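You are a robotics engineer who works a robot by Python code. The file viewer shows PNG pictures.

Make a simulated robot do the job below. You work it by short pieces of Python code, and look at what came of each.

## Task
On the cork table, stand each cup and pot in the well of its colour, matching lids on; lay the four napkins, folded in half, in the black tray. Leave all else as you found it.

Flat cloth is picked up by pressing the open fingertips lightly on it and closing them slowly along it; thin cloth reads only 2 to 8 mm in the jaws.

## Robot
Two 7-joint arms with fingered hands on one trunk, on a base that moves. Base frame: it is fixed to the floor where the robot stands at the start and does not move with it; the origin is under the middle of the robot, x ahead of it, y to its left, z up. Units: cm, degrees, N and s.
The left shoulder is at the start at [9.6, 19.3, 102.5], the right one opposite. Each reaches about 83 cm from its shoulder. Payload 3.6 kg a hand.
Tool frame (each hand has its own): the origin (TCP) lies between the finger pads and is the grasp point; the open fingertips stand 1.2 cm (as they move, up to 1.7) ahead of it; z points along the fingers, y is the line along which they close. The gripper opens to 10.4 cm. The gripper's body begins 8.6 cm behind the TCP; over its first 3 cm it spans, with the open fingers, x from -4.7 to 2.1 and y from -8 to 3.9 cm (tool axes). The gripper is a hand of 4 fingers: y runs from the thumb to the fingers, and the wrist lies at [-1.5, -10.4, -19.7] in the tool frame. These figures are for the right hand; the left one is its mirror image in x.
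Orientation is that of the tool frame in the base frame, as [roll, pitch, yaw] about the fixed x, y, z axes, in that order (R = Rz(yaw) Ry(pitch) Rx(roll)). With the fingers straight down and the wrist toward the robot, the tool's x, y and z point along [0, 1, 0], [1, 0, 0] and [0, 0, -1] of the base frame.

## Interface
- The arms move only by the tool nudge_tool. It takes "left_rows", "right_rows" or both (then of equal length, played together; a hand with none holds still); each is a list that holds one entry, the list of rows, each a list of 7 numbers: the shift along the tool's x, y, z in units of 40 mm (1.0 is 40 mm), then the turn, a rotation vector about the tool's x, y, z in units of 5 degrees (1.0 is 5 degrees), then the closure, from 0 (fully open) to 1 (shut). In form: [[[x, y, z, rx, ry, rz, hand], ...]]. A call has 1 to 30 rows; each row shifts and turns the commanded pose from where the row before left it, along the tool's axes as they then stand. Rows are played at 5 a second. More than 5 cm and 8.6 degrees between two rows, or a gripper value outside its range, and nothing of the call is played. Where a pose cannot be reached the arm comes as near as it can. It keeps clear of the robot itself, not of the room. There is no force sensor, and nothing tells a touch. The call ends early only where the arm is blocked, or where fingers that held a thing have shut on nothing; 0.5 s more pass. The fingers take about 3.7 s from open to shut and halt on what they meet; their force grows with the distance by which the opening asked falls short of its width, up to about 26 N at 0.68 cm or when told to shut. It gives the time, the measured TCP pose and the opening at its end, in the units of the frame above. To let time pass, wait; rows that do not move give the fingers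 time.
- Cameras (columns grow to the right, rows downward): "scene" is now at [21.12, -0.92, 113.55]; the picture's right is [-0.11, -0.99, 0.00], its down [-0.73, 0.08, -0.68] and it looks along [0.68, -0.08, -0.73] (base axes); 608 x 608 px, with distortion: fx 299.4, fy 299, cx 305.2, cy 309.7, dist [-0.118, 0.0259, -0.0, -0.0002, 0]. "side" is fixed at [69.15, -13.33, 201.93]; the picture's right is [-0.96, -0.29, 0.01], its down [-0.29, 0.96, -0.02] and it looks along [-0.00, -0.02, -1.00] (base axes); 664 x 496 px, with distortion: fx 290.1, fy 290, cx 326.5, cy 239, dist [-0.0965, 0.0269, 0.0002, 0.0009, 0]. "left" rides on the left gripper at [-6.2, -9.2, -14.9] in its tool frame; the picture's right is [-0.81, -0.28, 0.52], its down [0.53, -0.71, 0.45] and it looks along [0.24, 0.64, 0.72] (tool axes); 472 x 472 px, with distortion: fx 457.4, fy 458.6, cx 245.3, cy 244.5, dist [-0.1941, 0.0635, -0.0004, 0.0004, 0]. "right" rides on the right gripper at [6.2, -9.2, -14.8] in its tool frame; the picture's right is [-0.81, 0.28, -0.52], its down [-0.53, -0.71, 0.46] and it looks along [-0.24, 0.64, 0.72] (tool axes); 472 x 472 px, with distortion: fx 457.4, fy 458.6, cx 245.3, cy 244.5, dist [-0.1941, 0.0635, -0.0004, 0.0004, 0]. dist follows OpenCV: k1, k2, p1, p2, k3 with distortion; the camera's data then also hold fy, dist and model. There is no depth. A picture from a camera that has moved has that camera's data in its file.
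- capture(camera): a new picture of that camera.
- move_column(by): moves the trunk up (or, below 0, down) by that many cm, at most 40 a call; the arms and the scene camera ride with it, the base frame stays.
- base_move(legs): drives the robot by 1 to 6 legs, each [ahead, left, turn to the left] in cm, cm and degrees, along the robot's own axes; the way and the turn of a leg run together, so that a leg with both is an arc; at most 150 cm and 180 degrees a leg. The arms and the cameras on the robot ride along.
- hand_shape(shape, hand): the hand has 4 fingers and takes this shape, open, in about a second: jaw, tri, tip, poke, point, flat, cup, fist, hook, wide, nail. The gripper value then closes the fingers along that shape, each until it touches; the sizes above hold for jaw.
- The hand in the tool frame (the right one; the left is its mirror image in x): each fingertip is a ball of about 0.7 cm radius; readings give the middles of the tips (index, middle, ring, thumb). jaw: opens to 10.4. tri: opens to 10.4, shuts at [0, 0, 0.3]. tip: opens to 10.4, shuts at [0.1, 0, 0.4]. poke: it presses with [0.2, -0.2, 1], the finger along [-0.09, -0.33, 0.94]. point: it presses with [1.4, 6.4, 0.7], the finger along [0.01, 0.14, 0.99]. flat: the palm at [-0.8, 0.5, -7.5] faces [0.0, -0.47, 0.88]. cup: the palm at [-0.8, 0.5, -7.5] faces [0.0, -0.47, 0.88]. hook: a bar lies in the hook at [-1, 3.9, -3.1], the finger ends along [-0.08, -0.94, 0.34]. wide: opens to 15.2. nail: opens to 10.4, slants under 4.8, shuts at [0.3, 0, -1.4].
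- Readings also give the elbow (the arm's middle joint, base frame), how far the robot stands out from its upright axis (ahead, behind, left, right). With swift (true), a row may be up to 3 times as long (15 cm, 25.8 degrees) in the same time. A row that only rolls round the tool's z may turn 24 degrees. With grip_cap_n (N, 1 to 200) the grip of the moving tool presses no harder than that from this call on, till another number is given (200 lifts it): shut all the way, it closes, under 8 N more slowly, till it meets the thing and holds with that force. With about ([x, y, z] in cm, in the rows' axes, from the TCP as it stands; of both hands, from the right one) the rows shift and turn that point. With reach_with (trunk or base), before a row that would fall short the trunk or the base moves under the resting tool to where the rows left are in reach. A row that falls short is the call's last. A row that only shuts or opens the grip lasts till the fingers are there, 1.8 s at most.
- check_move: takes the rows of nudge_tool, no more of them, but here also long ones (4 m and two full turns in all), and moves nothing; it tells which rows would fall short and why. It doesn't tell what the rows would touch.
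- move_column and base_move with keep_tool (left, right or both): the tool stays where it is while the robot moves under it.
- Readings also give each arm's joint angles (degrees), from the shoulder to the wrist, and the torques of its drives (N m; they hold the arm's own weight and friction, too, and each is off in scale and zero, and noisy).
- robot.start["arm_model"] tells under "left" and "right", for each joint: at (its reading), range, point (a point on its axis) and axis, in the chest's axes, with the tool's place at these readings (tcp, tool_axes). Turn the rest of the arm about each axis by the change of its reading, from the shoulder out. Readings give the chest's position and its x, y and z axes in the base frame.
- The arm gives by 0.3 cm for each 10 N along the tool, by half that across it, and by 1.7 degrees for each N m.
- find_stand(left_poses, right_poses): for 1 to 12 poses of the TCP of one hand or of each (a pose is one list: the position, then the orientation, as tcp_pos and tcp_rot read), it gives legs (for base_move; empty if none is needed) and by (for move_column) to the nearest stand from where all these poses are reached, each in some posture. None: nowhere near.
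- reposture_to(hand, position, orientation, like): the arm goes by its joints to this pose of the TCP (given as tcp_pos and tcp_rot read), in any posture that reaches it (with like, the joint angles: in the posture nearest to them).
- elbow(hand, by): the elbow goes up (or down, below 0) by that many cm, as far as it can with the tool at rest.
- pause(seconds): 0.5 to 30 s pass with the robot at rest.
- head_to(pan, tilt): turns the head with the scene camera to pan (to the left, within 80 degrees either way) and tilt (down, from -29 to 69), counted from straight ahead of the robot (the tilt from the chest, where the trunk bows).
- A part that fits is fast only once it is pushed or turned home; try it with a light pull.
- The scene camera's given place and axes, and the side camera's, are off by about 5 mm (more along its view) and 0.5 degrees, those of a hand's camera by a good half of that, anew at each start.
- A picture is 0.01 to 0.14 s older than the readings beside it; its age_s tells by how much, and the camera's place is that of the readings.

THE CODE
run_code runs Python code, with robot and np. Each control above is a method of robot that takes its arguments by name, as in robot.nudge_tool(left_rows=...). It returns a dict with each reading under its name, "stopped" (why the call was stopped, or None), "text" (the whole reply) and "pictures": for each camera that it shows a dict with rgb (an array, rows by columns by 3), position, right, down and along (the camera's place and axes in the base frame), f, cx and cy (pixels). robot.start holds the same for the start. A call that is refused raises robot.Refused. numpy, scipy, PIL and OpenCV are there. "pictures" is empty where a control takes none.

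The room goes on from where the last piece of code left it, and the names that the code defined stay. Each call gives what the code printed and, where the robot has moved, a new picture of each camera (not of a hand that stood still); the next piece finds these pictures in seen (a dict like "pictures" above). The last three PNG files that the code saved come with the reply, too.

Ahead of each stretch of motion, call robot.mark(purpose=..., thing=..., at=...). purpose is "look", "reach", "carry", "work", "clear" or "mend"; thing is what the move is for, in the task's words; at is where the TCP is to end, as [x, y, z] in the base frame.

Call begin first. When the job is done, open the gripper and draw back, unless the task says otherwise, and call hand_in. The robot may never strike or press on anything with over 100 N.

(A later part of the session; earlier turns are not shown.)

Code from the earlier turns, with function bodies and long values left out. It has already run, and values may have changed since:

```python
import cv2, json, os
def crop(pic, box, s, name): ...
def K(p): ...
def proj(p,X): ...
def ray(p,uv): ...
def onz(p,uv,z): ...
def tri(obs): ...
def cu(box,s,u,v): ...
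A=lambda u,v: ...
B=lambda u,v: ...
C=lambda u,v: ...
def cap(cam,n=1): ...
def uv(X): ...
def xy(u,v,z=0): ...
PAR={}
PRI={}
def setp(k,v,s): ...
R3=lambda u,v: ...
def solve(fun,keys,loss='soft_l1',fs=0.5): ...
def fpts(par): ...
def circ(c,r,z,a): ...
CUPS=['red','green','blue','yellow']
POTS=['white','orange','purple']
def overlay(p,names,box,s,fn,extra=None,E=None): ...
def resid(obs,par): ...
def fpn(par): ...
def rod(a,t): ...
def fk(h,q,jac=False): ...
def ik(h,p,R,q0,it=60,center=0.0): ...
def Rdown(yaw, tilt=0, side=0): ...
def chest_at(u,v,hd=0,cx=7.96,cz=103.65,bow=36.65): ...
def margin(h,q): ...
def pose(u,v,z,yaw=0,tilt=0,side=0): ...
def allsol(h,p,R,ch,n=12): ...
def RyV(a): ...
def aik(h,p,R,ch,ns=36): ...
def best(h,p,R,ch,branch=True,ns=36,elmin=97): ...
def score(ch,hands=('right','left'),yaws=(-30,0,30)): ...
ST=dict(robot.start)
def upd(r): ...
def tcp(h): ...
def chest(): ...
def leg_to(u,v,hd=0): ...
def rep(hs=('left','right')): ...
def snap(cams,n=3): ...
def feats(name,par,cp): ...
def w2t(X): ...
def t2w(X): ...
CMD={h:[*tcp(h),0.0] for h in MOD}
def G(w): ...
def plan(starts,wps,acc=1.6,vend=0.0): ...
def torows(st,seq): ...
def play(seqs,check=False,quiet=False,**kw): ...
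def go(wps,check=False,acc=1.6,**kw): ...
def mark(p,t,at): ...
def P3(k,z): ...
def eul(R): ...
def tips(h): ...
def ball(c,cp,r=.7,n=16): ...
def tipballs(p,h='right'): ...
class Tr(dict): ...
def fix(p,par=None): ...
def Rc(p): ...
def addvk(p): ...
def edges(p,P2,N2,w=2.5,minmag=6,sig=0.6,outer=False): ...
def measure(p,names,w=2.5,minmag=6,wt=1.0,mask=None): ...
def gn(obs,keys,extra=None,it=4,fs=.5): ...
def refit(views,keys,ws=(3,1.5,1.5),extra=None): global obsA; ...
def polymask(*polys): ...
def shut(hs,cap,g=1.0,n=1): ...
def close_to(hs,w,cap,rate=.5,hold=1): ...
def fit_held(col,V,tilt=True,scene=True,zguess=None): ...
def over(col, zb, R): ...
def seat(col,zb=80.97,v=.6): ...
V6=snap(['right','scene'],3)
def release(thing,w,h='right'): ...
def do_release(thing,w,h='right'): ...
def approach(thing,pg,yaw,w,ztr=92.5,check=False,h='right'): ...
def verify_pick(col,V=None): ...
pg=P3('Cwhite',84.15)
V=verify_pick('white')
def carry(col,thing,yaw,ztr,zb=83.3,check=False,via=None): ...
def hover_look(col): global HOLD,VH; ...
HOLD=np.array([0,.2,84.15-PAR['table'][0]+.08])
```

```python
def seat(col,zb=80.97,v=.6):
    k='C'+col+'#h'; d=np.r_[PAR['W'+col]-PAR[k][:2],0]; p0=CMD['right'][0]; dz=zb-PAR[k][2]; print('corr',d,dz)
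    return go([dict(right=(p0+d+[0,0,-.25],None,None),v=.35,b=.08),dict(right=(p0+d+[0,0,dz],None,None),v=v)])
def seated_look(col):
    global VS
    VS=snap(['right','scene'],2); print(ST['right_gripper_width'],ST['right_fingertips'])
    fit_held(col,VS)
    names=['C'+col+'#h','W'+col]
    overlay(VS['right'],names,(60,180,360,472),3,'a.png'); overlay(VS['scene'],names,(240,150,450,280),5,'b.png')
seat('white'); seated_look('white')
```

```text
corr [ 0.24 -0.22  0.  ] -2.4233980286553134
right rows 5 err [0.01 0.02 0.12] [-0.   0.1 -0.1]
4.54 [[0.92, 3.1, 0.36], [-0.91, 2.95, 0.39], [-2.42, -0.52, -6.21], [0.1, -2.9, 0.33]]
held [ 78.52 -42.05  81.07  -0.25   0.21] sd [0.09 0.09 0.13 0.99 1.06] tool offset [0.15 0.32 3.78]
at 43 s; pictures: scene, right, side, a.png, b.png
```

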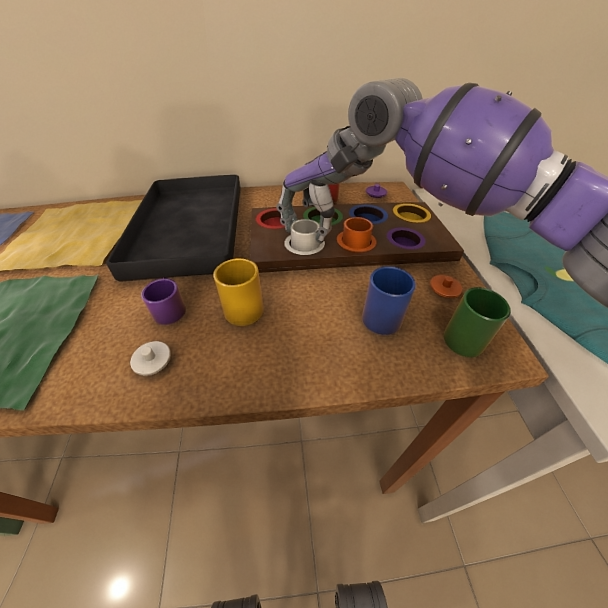

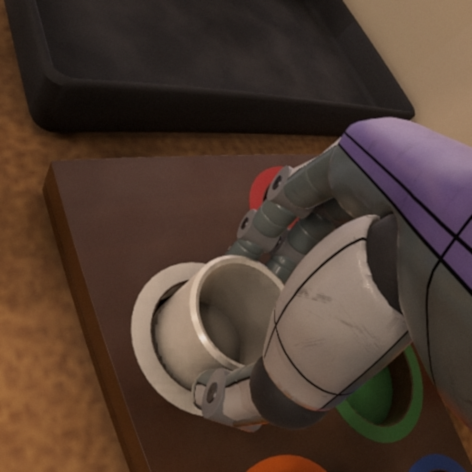

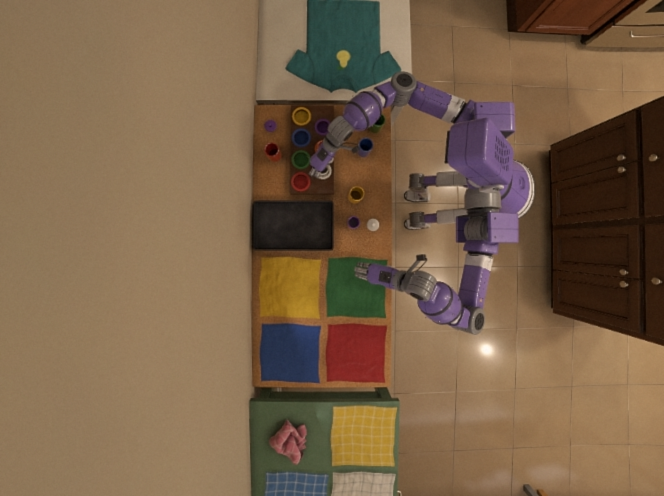

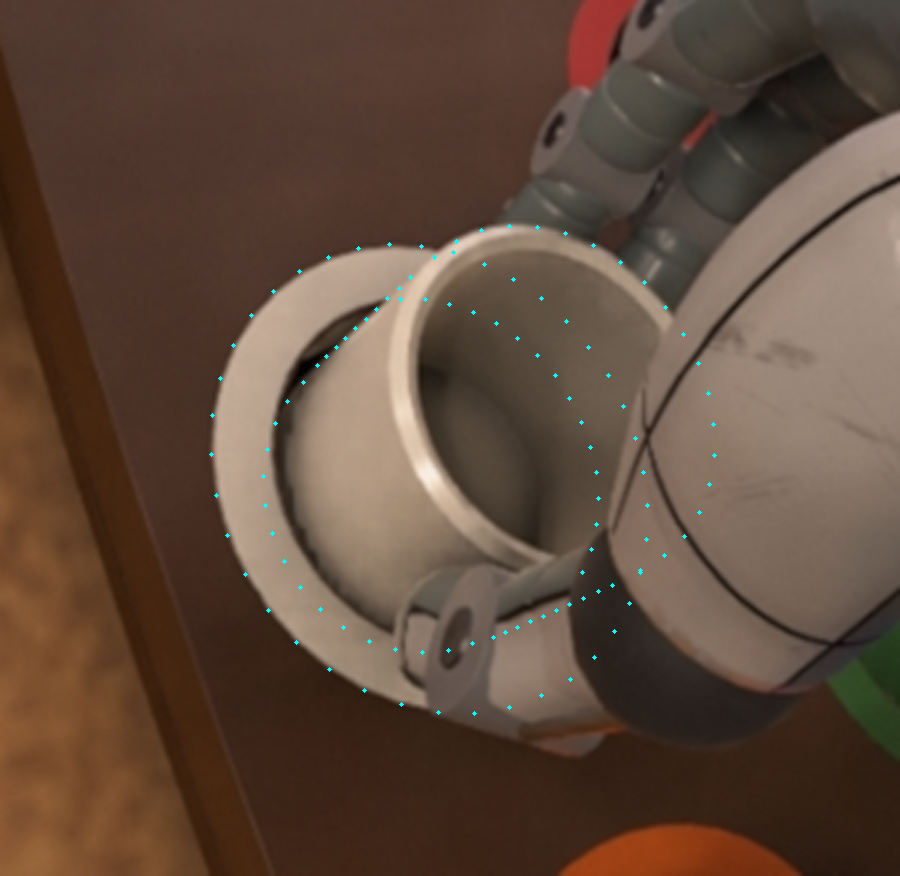

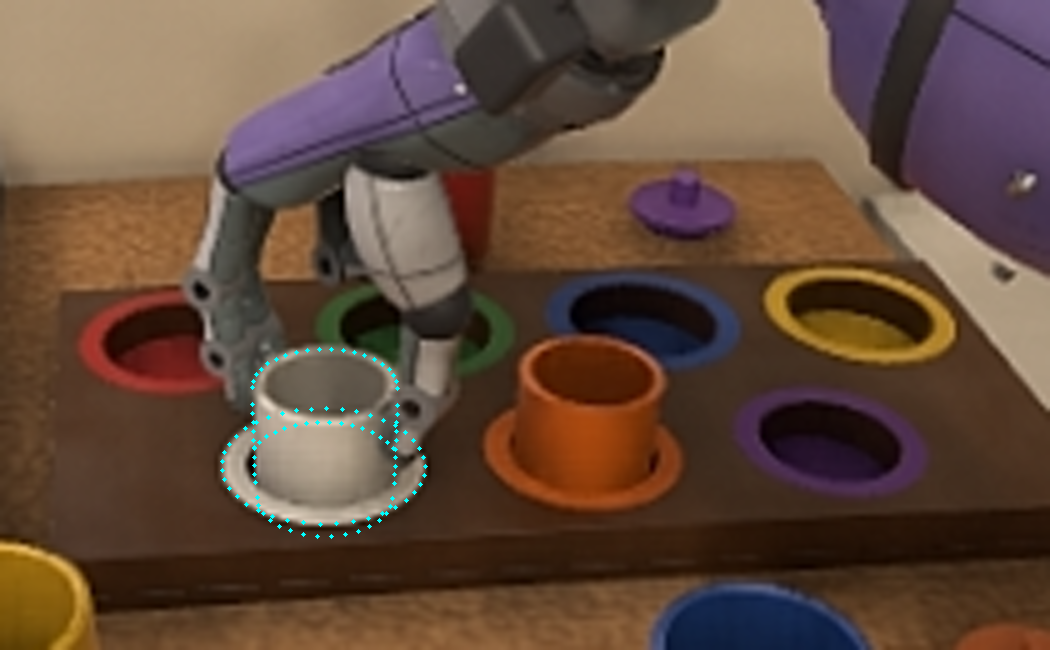

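```python
def verify_pick(col):
    V=snap(['right'],2); k='C'+col; old=PAR[k].copy()
    m=polymask([(175,400),(245,360),(258,340),(272,290),(285,275),(230,258),(240,205),(290,155),(335,135),(360,110),(480,110),(480,440),(440,410),(410,350),(325,425),(290,446),(240,468),(180,450)])
    for w in (5,2): gn(measure(V['right'],[k],w=w,mask=m),[k],it=3,fs=1)
    p,R=tcp('right'); pw=t2w(p); off=(R.T@(np.r_[PAR[k],pw[2]]-pw))[:2]; print('moved by',PAR[k]-old,'offset in tool',off)
    overlay(V['right'],[k],(80,180,380,472),3,'c.png',extra=tipballs(V['right']))
    return off
do_release('white pot',6.8)
pg=P3('Cpurple',84.15)
approach('purple pot',pg,50,7.2); rep(['right'])
off=verify_pick('purple')
```

```text
right rows 15 err [ 0.04 -0.02 -0.02] [-0.  -0.1  0.1]
t 49.1 stopped None base [ -3.95 -56.82] -0.3 chest [20.7, -53.26, 103.65]
right [ 49.94 -41.53  84.13] yaw 50.1 zaxis [0.001, -0.001, -1.0] w 6.88 q [124.1, 9.0, -84.4, 90.3, 67.4, -63.7, 34.6]
moved by [-0.14  0.04] offset in tool [ 0.19 -0.02]
at 49 s; pictures: scene, right, side, c.png
```

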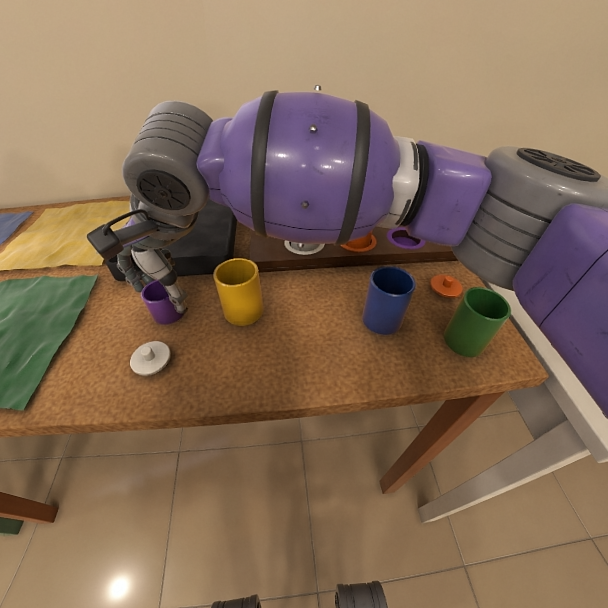

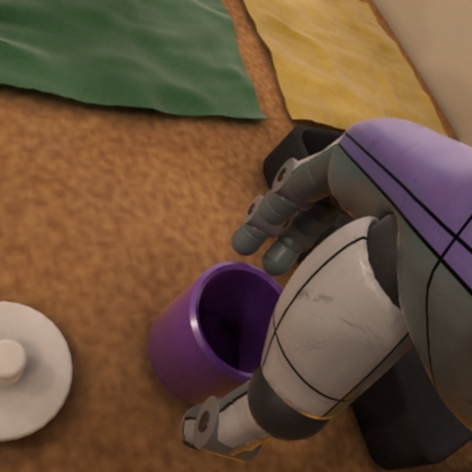

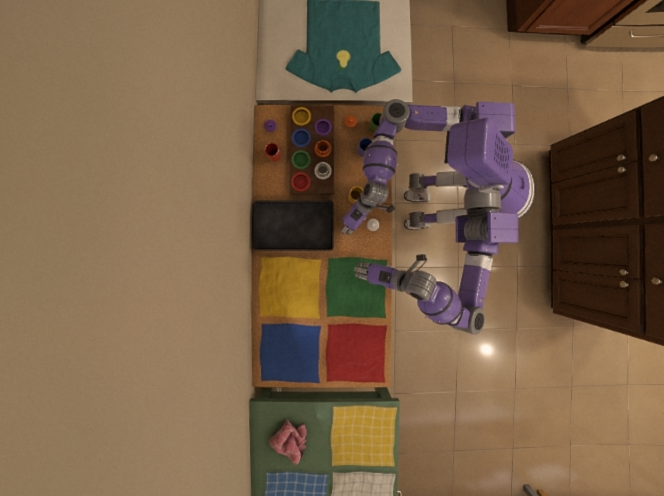

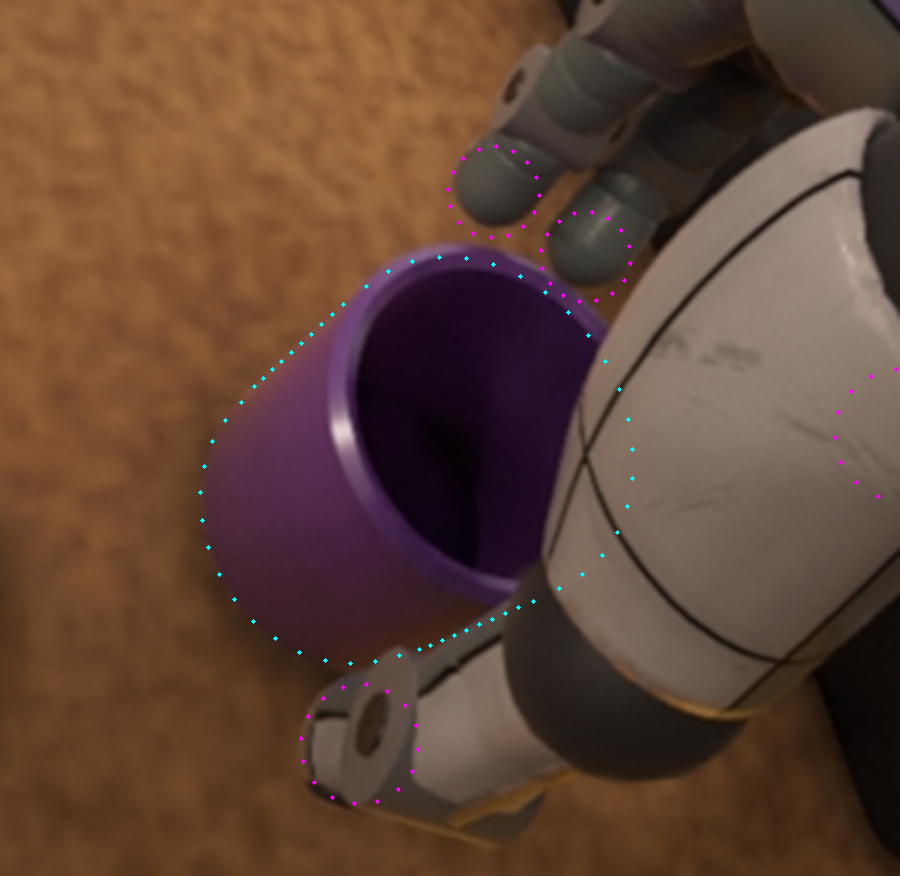

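```python
PAR['s_purple']=np.array([2.46,4.68]); PRI['s_purple']=(PAR['s_purple'].copy(),np.array([.02,.05]))
off=verify_pick('purple')
assert abs(off[0])<.25
close_to(['right'],4.05,4,hold=2)
assert ST['right_gripper_width']>4.2
HOLD=np.array([0.05,.22,84.15-PAR['table'][0]+.06])
carry('purple','purple pot',25,94)
hover_look('purple')
```

```text
moved by [0.12 0.01] offset in tool [0.08 0.03]
right t 51.7 width 4.54 [[0.72, 2.97, 0.42], [-0.87, 2.99, 0.39], [-2.51, -0.65, -6.16], [-0.02, -3.02, 0.28]]
right rows 22 err [ 0.04 -0.01 -0.01] [0.  0.1 0. ]
4.54 [[0.72, 2.97, 0.42], [-0.87, 2.99, 0.39], [-2.51, -0.65, -6.16], [-0.02, -3.02, 0.28]]
held [ 83.89 -59.89  83.28  -0.75  -0.19] sd [0.04 0.03 0.09 0.63 1.1 ] tool offset [0.11 0.27 3.84]
well [ 83.85 -59.97]
at 57 s; pictures: scene, right, side, c.png, a.png, b.png
```

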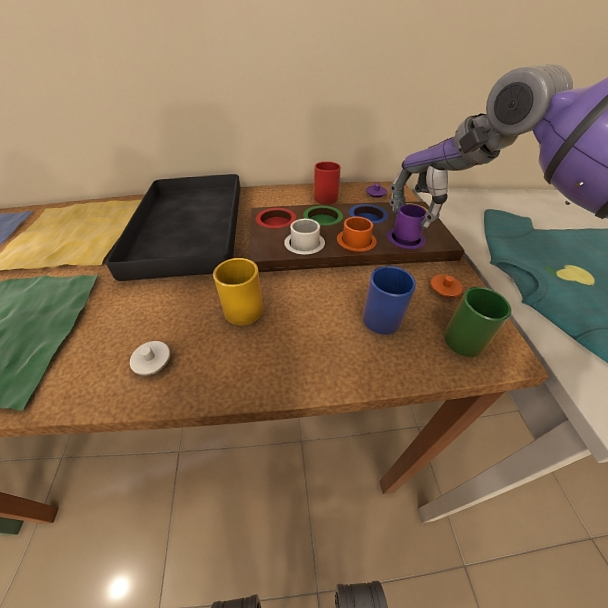

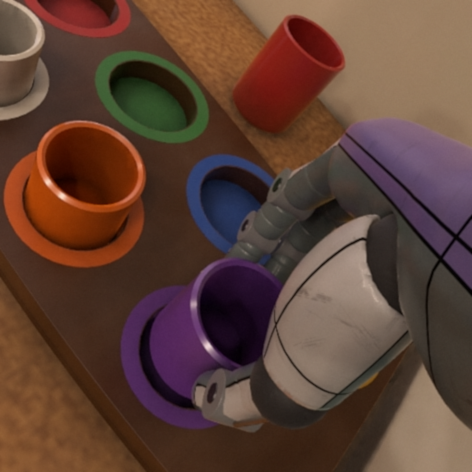

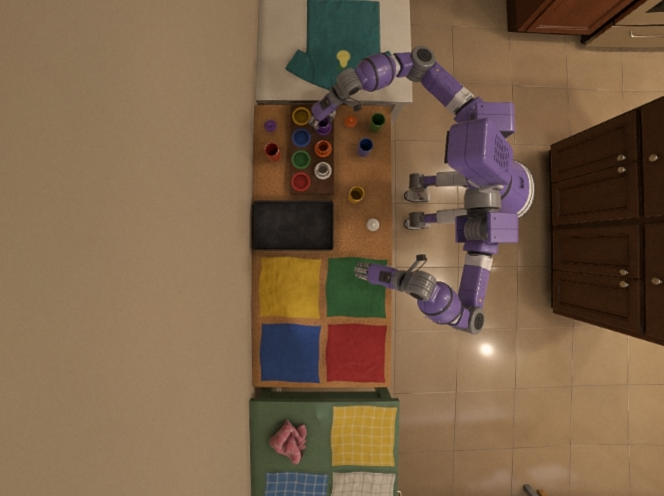

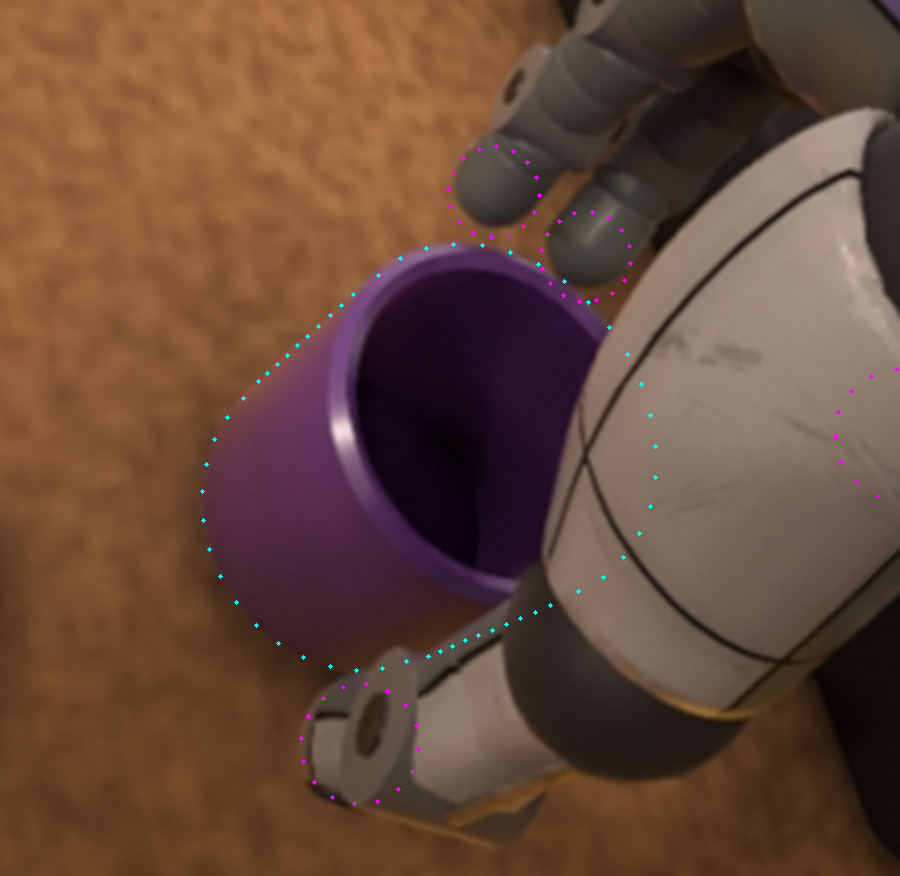

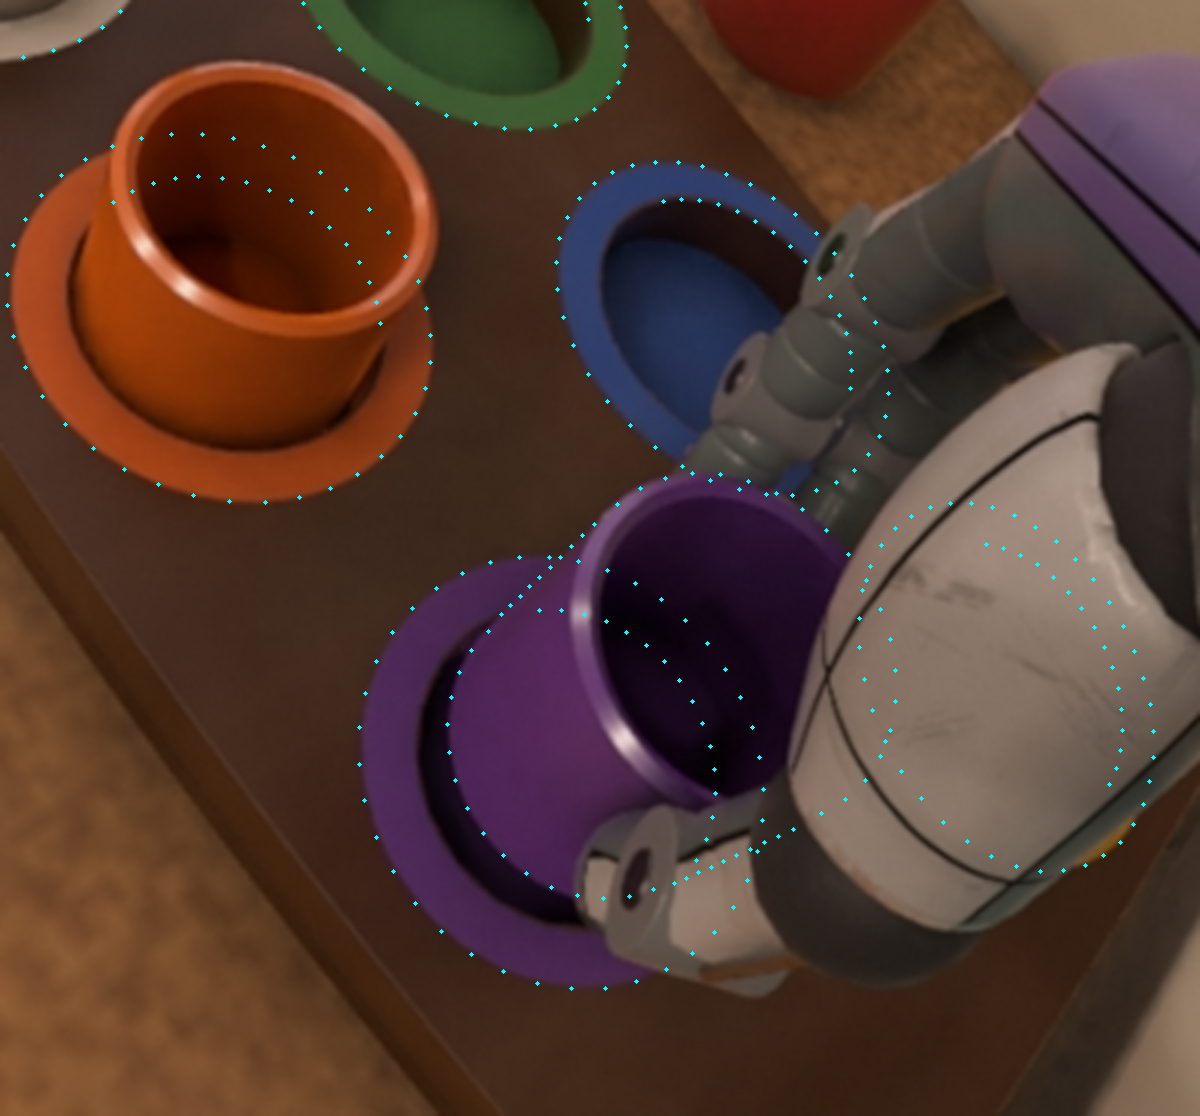

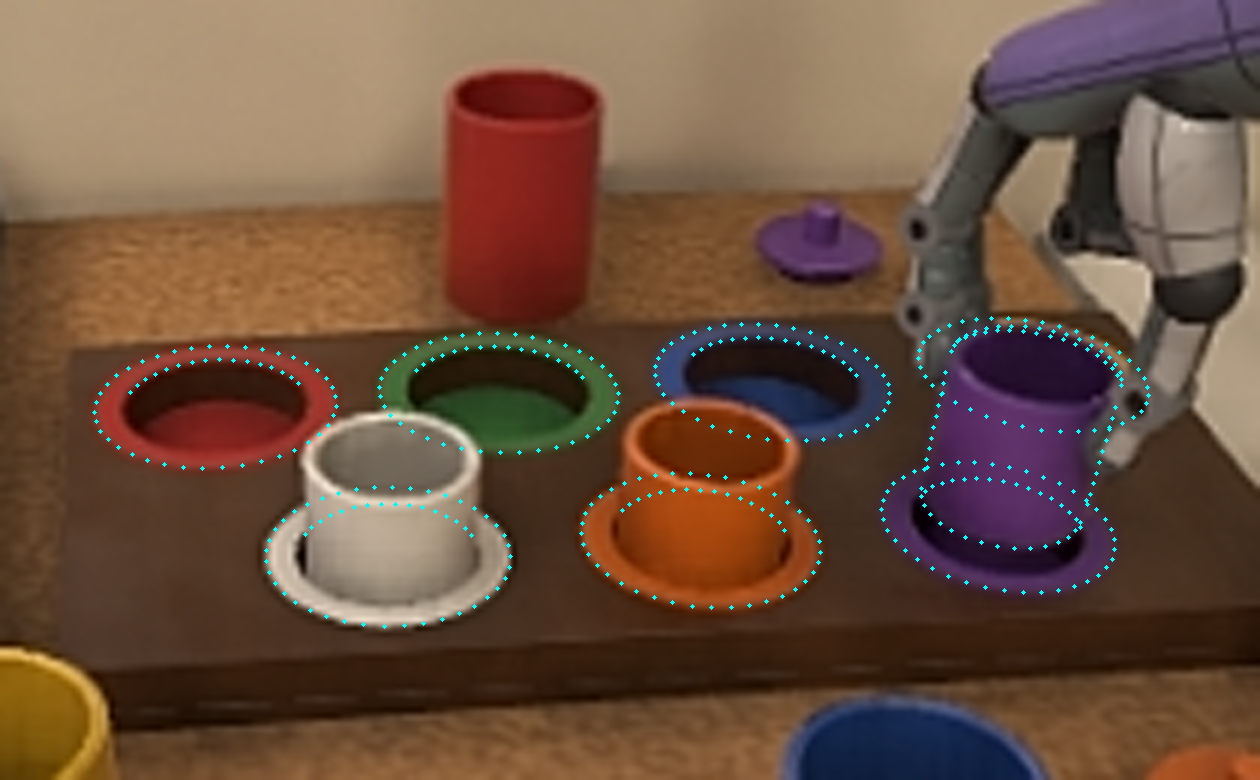

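```python
seat('purple'); seated_look('purple')
```

```text
corr [-0.04 -0.08  0.  ] -2.3067036469736735
right rows 5 err [0.04 0.02 0.1 ] [ 0. -0.  0.]
4.51 [[0.72, 2.97, 0.42], [-0.87, 2.99, 0.39], [-2.51, -0.65, -6.16], [-0.1, -3.02, 0.24]]
held [ 83.89 -59.97  81.07  -0.52  -0.14] sd [0.13 0.06 0.13 0.72 1.29] tool offset [0.06 0.28 3.85]
at 58 s; pictures: scene, right, side, a.png, b.png
```

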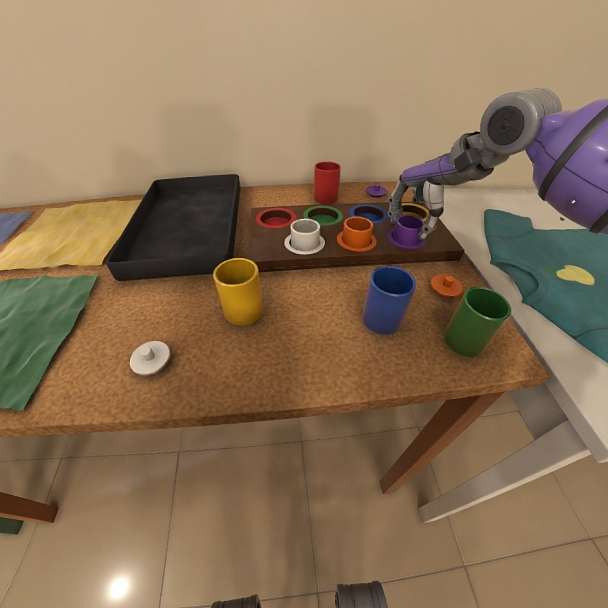

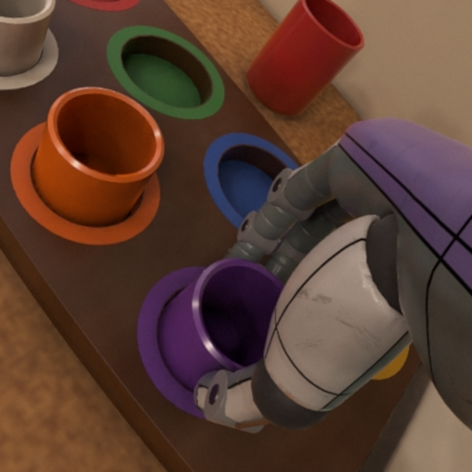

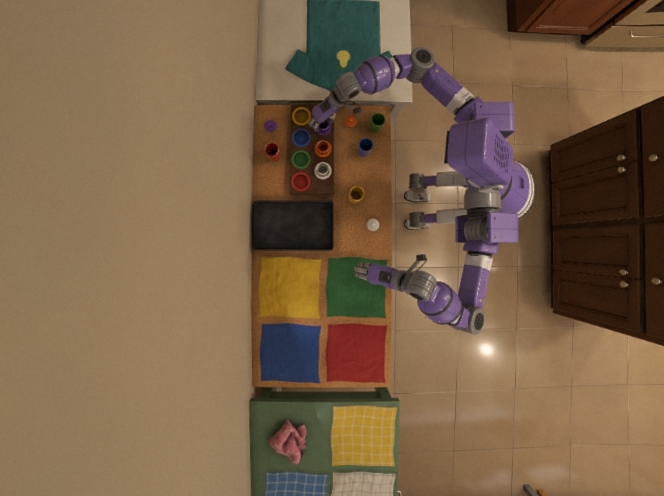

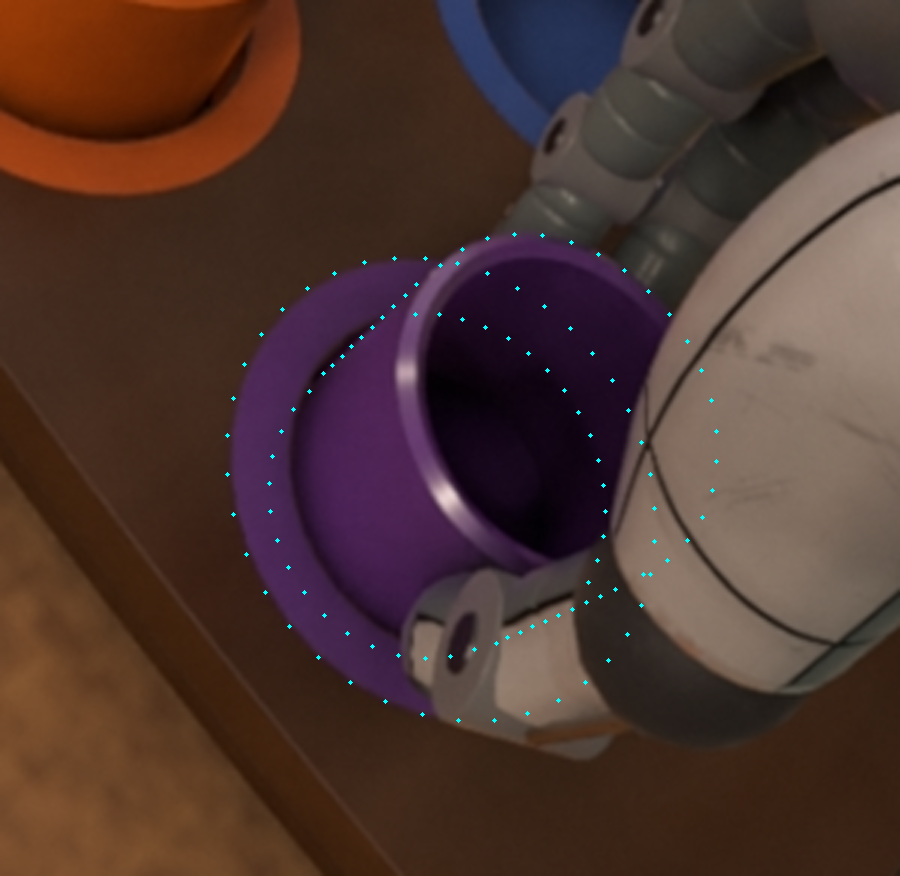

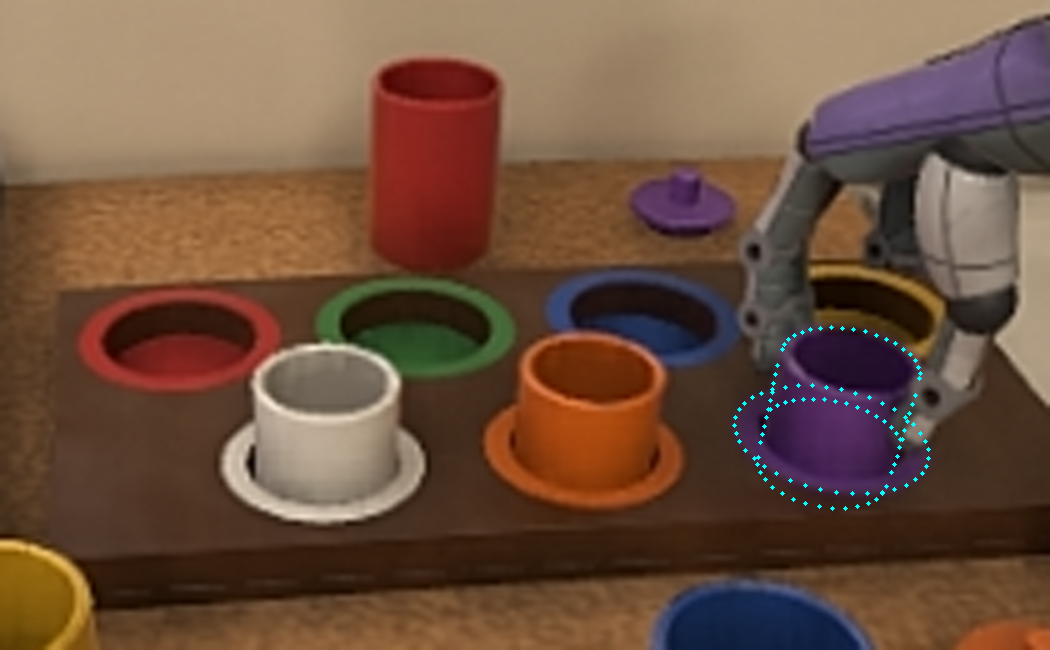

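```python
for n in CUPS: PAR['s_'+n]=np.array([2.83,7.68]); PRI['s_'+n]=(PAR['s_'+n].copy(),np.array([.02,.05]))
do_release('purple pot',6.8)
pg=P3('Cblue',86.9)
approach('blue cup',pg,50,7.9,ztr=93); rep(['right'])
off=verify_pick('blue')
```

```text
right rows 13 err [-0.02 -0.01 -0.01] [-0.2 -0.   0. ]
t 62.8 stopped None base [ -3.95 -56.82] -0.3 chest [20.65, -53.28, 103.89]
right [ 45.23 -72.64  86.89] yaw 50.0 zaxis [-0.001, -0.004, -1.0] w 7.81 q [116.5, 64.4, -70.3, 121.0, 87.9, -64.7, 6.3]
moved by [-0.08 -0.02] offset in tool [ 0.06 -0.03]
at 63 s; pictures: scene, right, side, c.png
```

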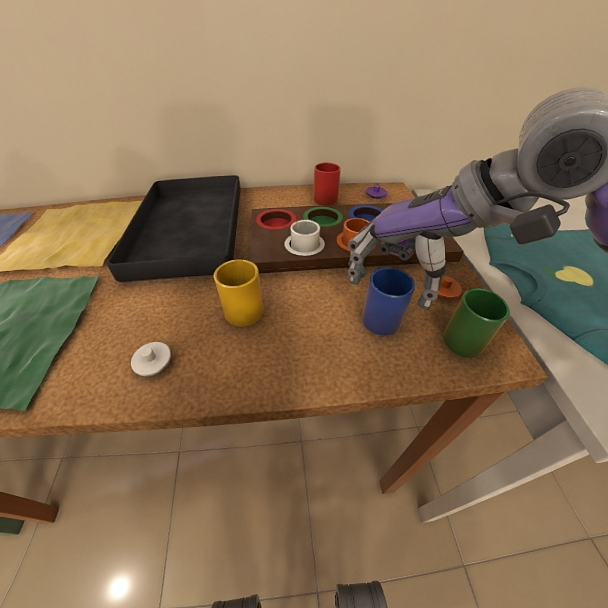

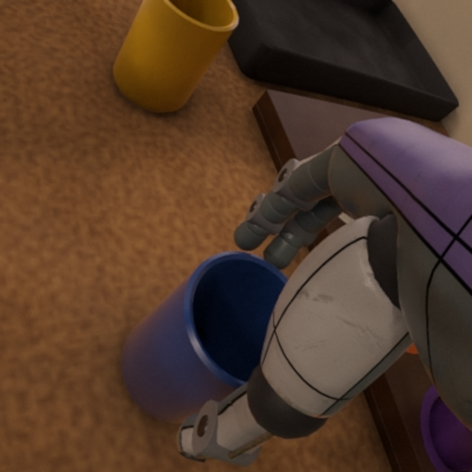

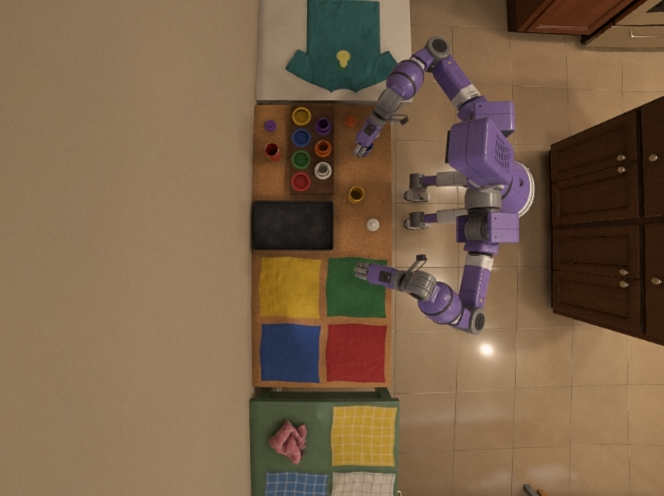

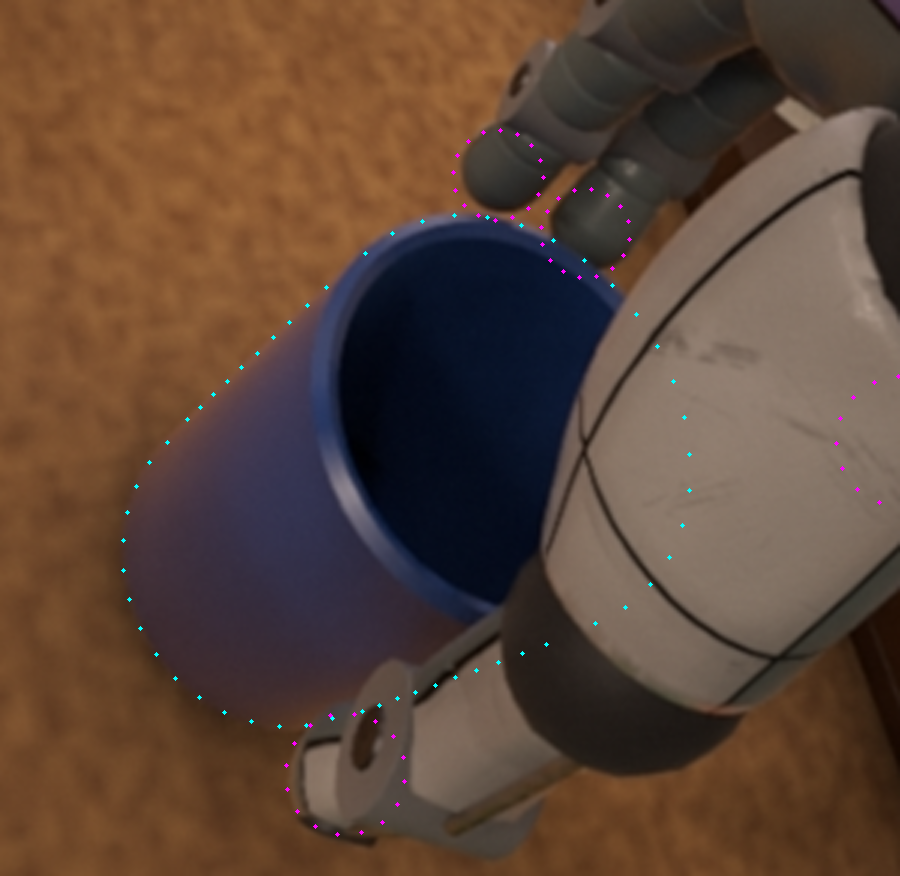

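```python
HANDGRIP=polymask([(182,392),(210,370),(245,360),(258,340),(272,290),(285,265),(270,252),(222,252),(240,205),(290,155),(335,135),(360,110),(480,110),(480,440),(440,410),(410,350),(325,420),(290,440),(250,446),(186,425)])
close_to(['right'],4.75,4,hold=2)
assert ST['right_gripper_width']>4.9
HOLD=np.array([0.05,.25,86.9-PAR['table'][0]+.06])
carry('blue','blue cup',0,94.3)
hover_look('blue')
```

```text
right t 65.8 width 5.28 [[0.93, 3.38, 0.4], [-0.9, 3.34, 0.35], [-2.49, -0.59, -6.18], [0.03, -3.45, 0.36]]
right rows 16 err [ 0.02 -0.02 -0.03] [-0.2 -0.2  0.2]
5.25 [[0.93, 3.38, 0.4], [-0.95, 3.46, 0.32], [-2.49, -0.59, -6.18], [0.03, -3.45, 0.36]]
held [ 91.19 -52.81  83.29  -1.08  -0.08] sd [0.04 0.02 0.11 0.29 0.89] tool offset [0.06 0.15 6.56]
well [ 91.24 -52.76]
at 69 s; pictures: scene, right, side, a.png, b.png
```

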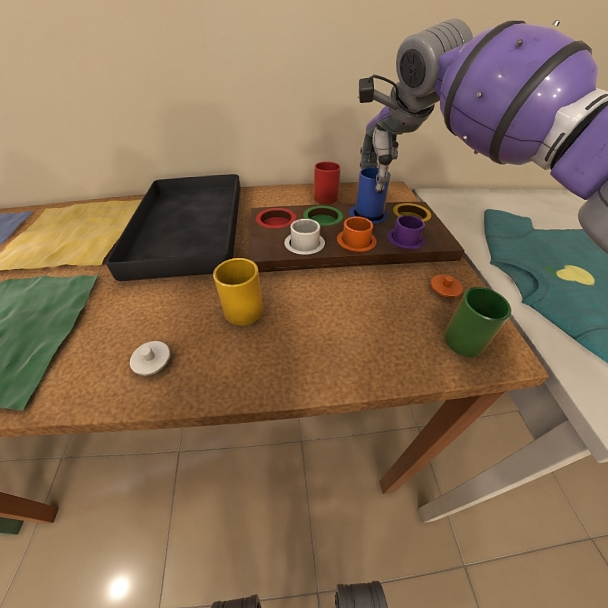

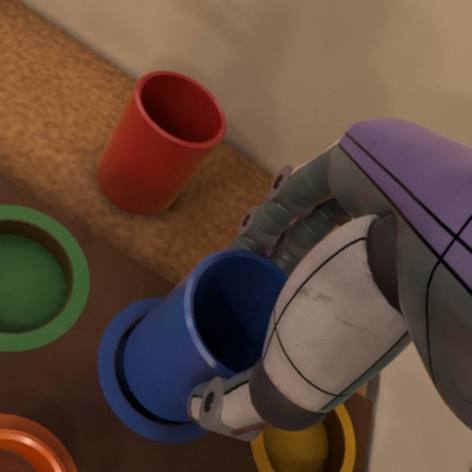

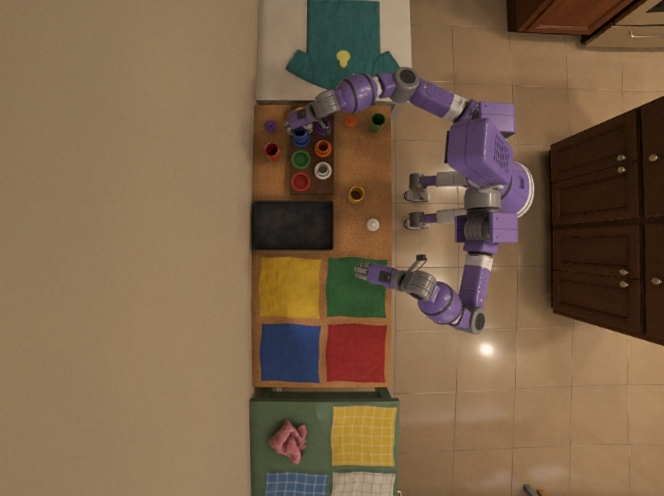

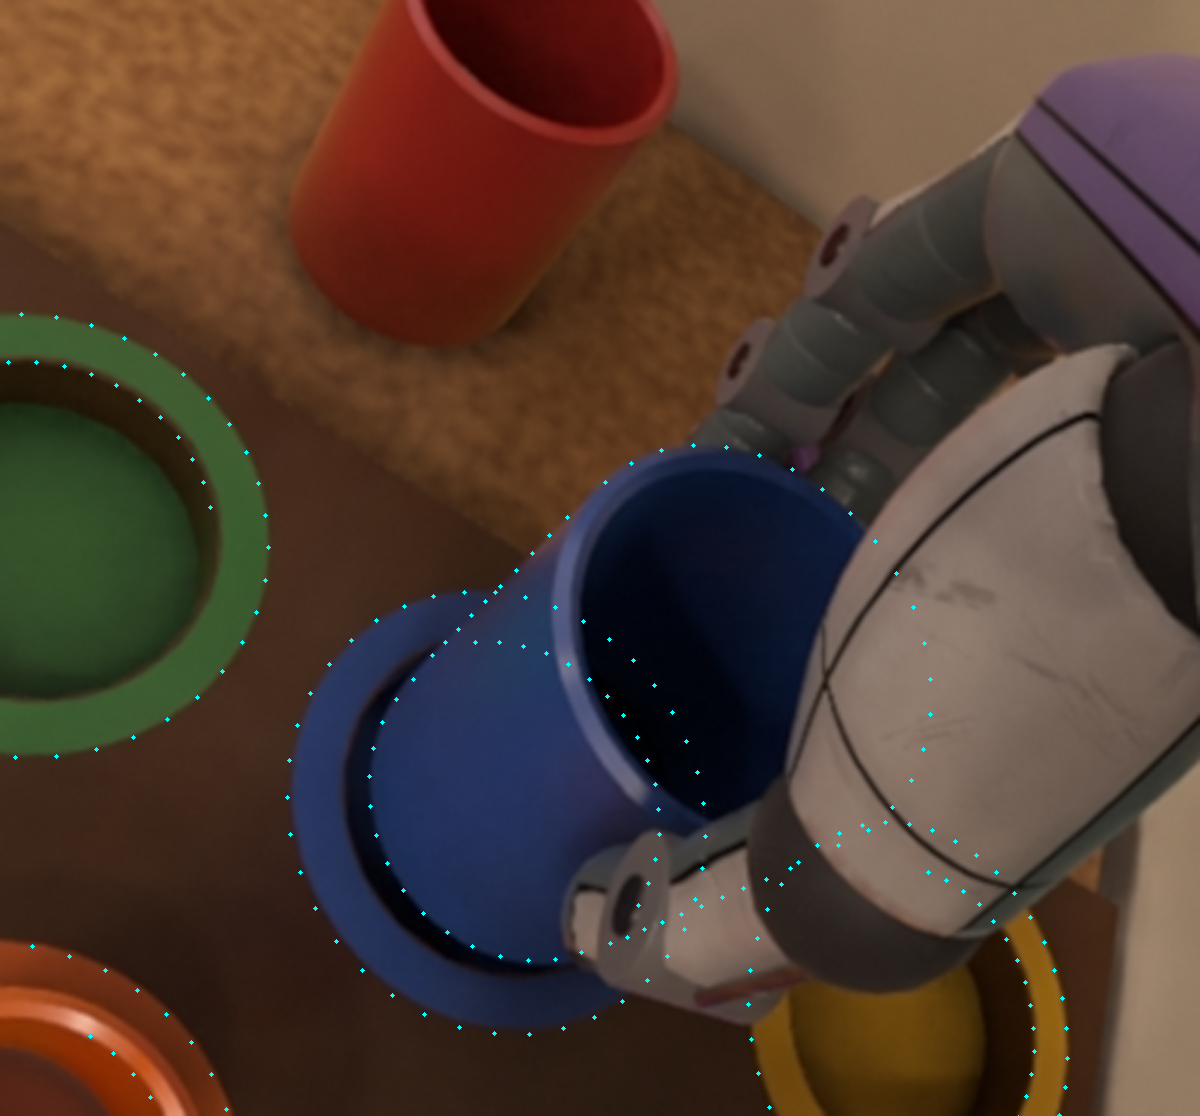

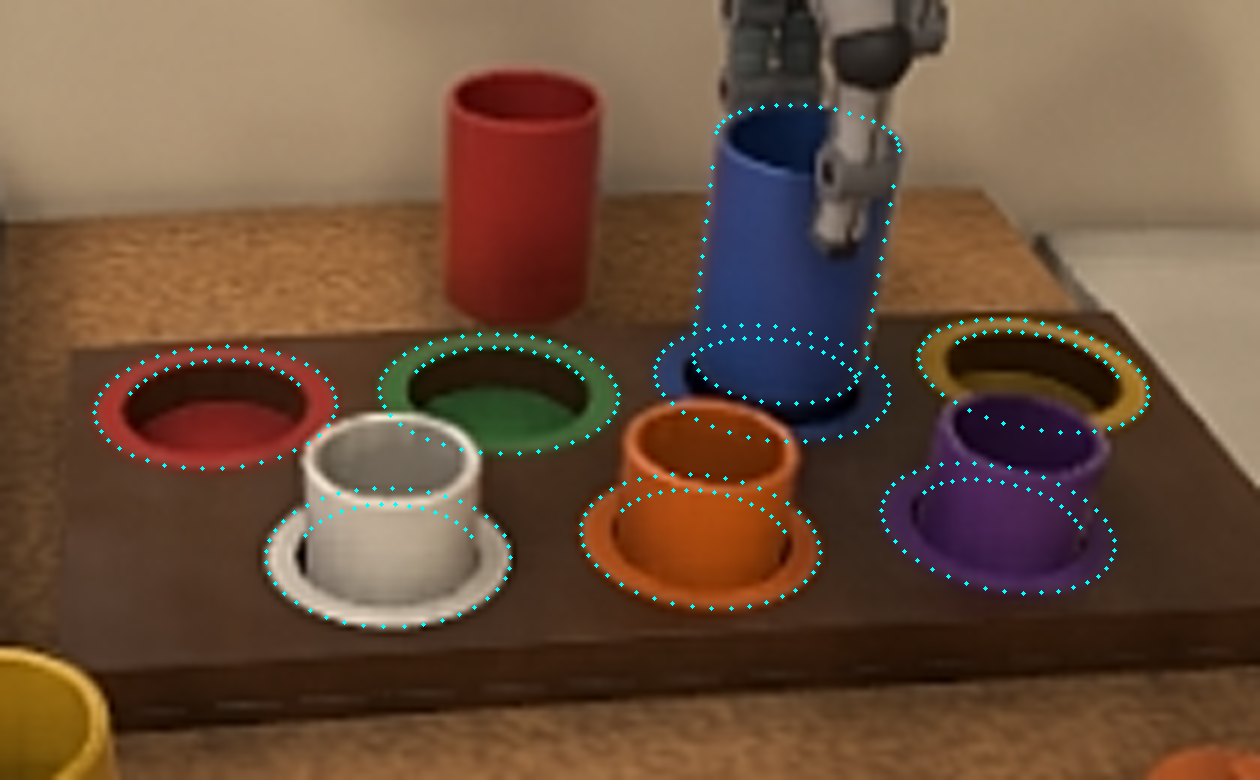

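```python
def local_well(col):
    p=VH['right']; f=fix(p); k='C'+col+'#h'; kw='W'+col+'#l'
    sil=np.vstack([proj(f,fun(PAR)) for fun,T in feats(k,PAR,f['position'])]).astype(np.float32); hull=cv2.convexHull(sil)
    m=lambda P2,X,n: HANDGRIP(P2,X,n)&np.array([cv2.pointPolygonTest(hull,(float(a),float(b)),True)<-4 for a,b in P2])
    PAR[kw]=PAR['W'+col].copy(); PRI[kw]=(PAR[kw].copy(),np.array([.2,.2]))
    for w in (4,2): sd=gn(measure(p,[kw],w=w,mask=m,minmag=3),[kw],it=2,fs=1)
    print('local well',PAR[kw],'vs',PAR['W'+col],sd[kw]); return PAR[kw]
def seat(col,zb=80.97,v=.6):
    k='C'+col+'#h'; d=np.r_[local_well(col)-PAR[k][:2],0]; p0=CMD['right'][0]; dz=zb-PAR[k][2]; print('corr',d,dz)
    assert np.linalg.norm(d)<.5
    return go([dict(right=(p0+d+[0,0,-.25],None,None),v=.35,b=.08),dict(right=(p0+d+[0,0,dz],None,None),v=v)])
seat('blue'); seated_look('blue')
```

```text
local well [ 91.36 -52.78] vs [ 91.24 -52.76] [0.02 0.02]
corr [0.17 0.04 0.  ] -2.3195814666370183
right rows 5 err [ 0.08 -0.1   0.12] [-0.2 -0.3  0.1]
5.25 [[0.93, 3.38, 0.4], [-0.95, 3.46, 0.32], [-2.49, -0.59, -6.18], [0.03, -3.45, 0.36]]
held [ 91.64 -52.76  81.04  -0.16  -0.96] sd [0.05 0.03 0.12 0.32 0.89] tool offset [0.08 0.35 6.64]
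at 71 s; pictures: scene, right, side, a.png, b.png
```

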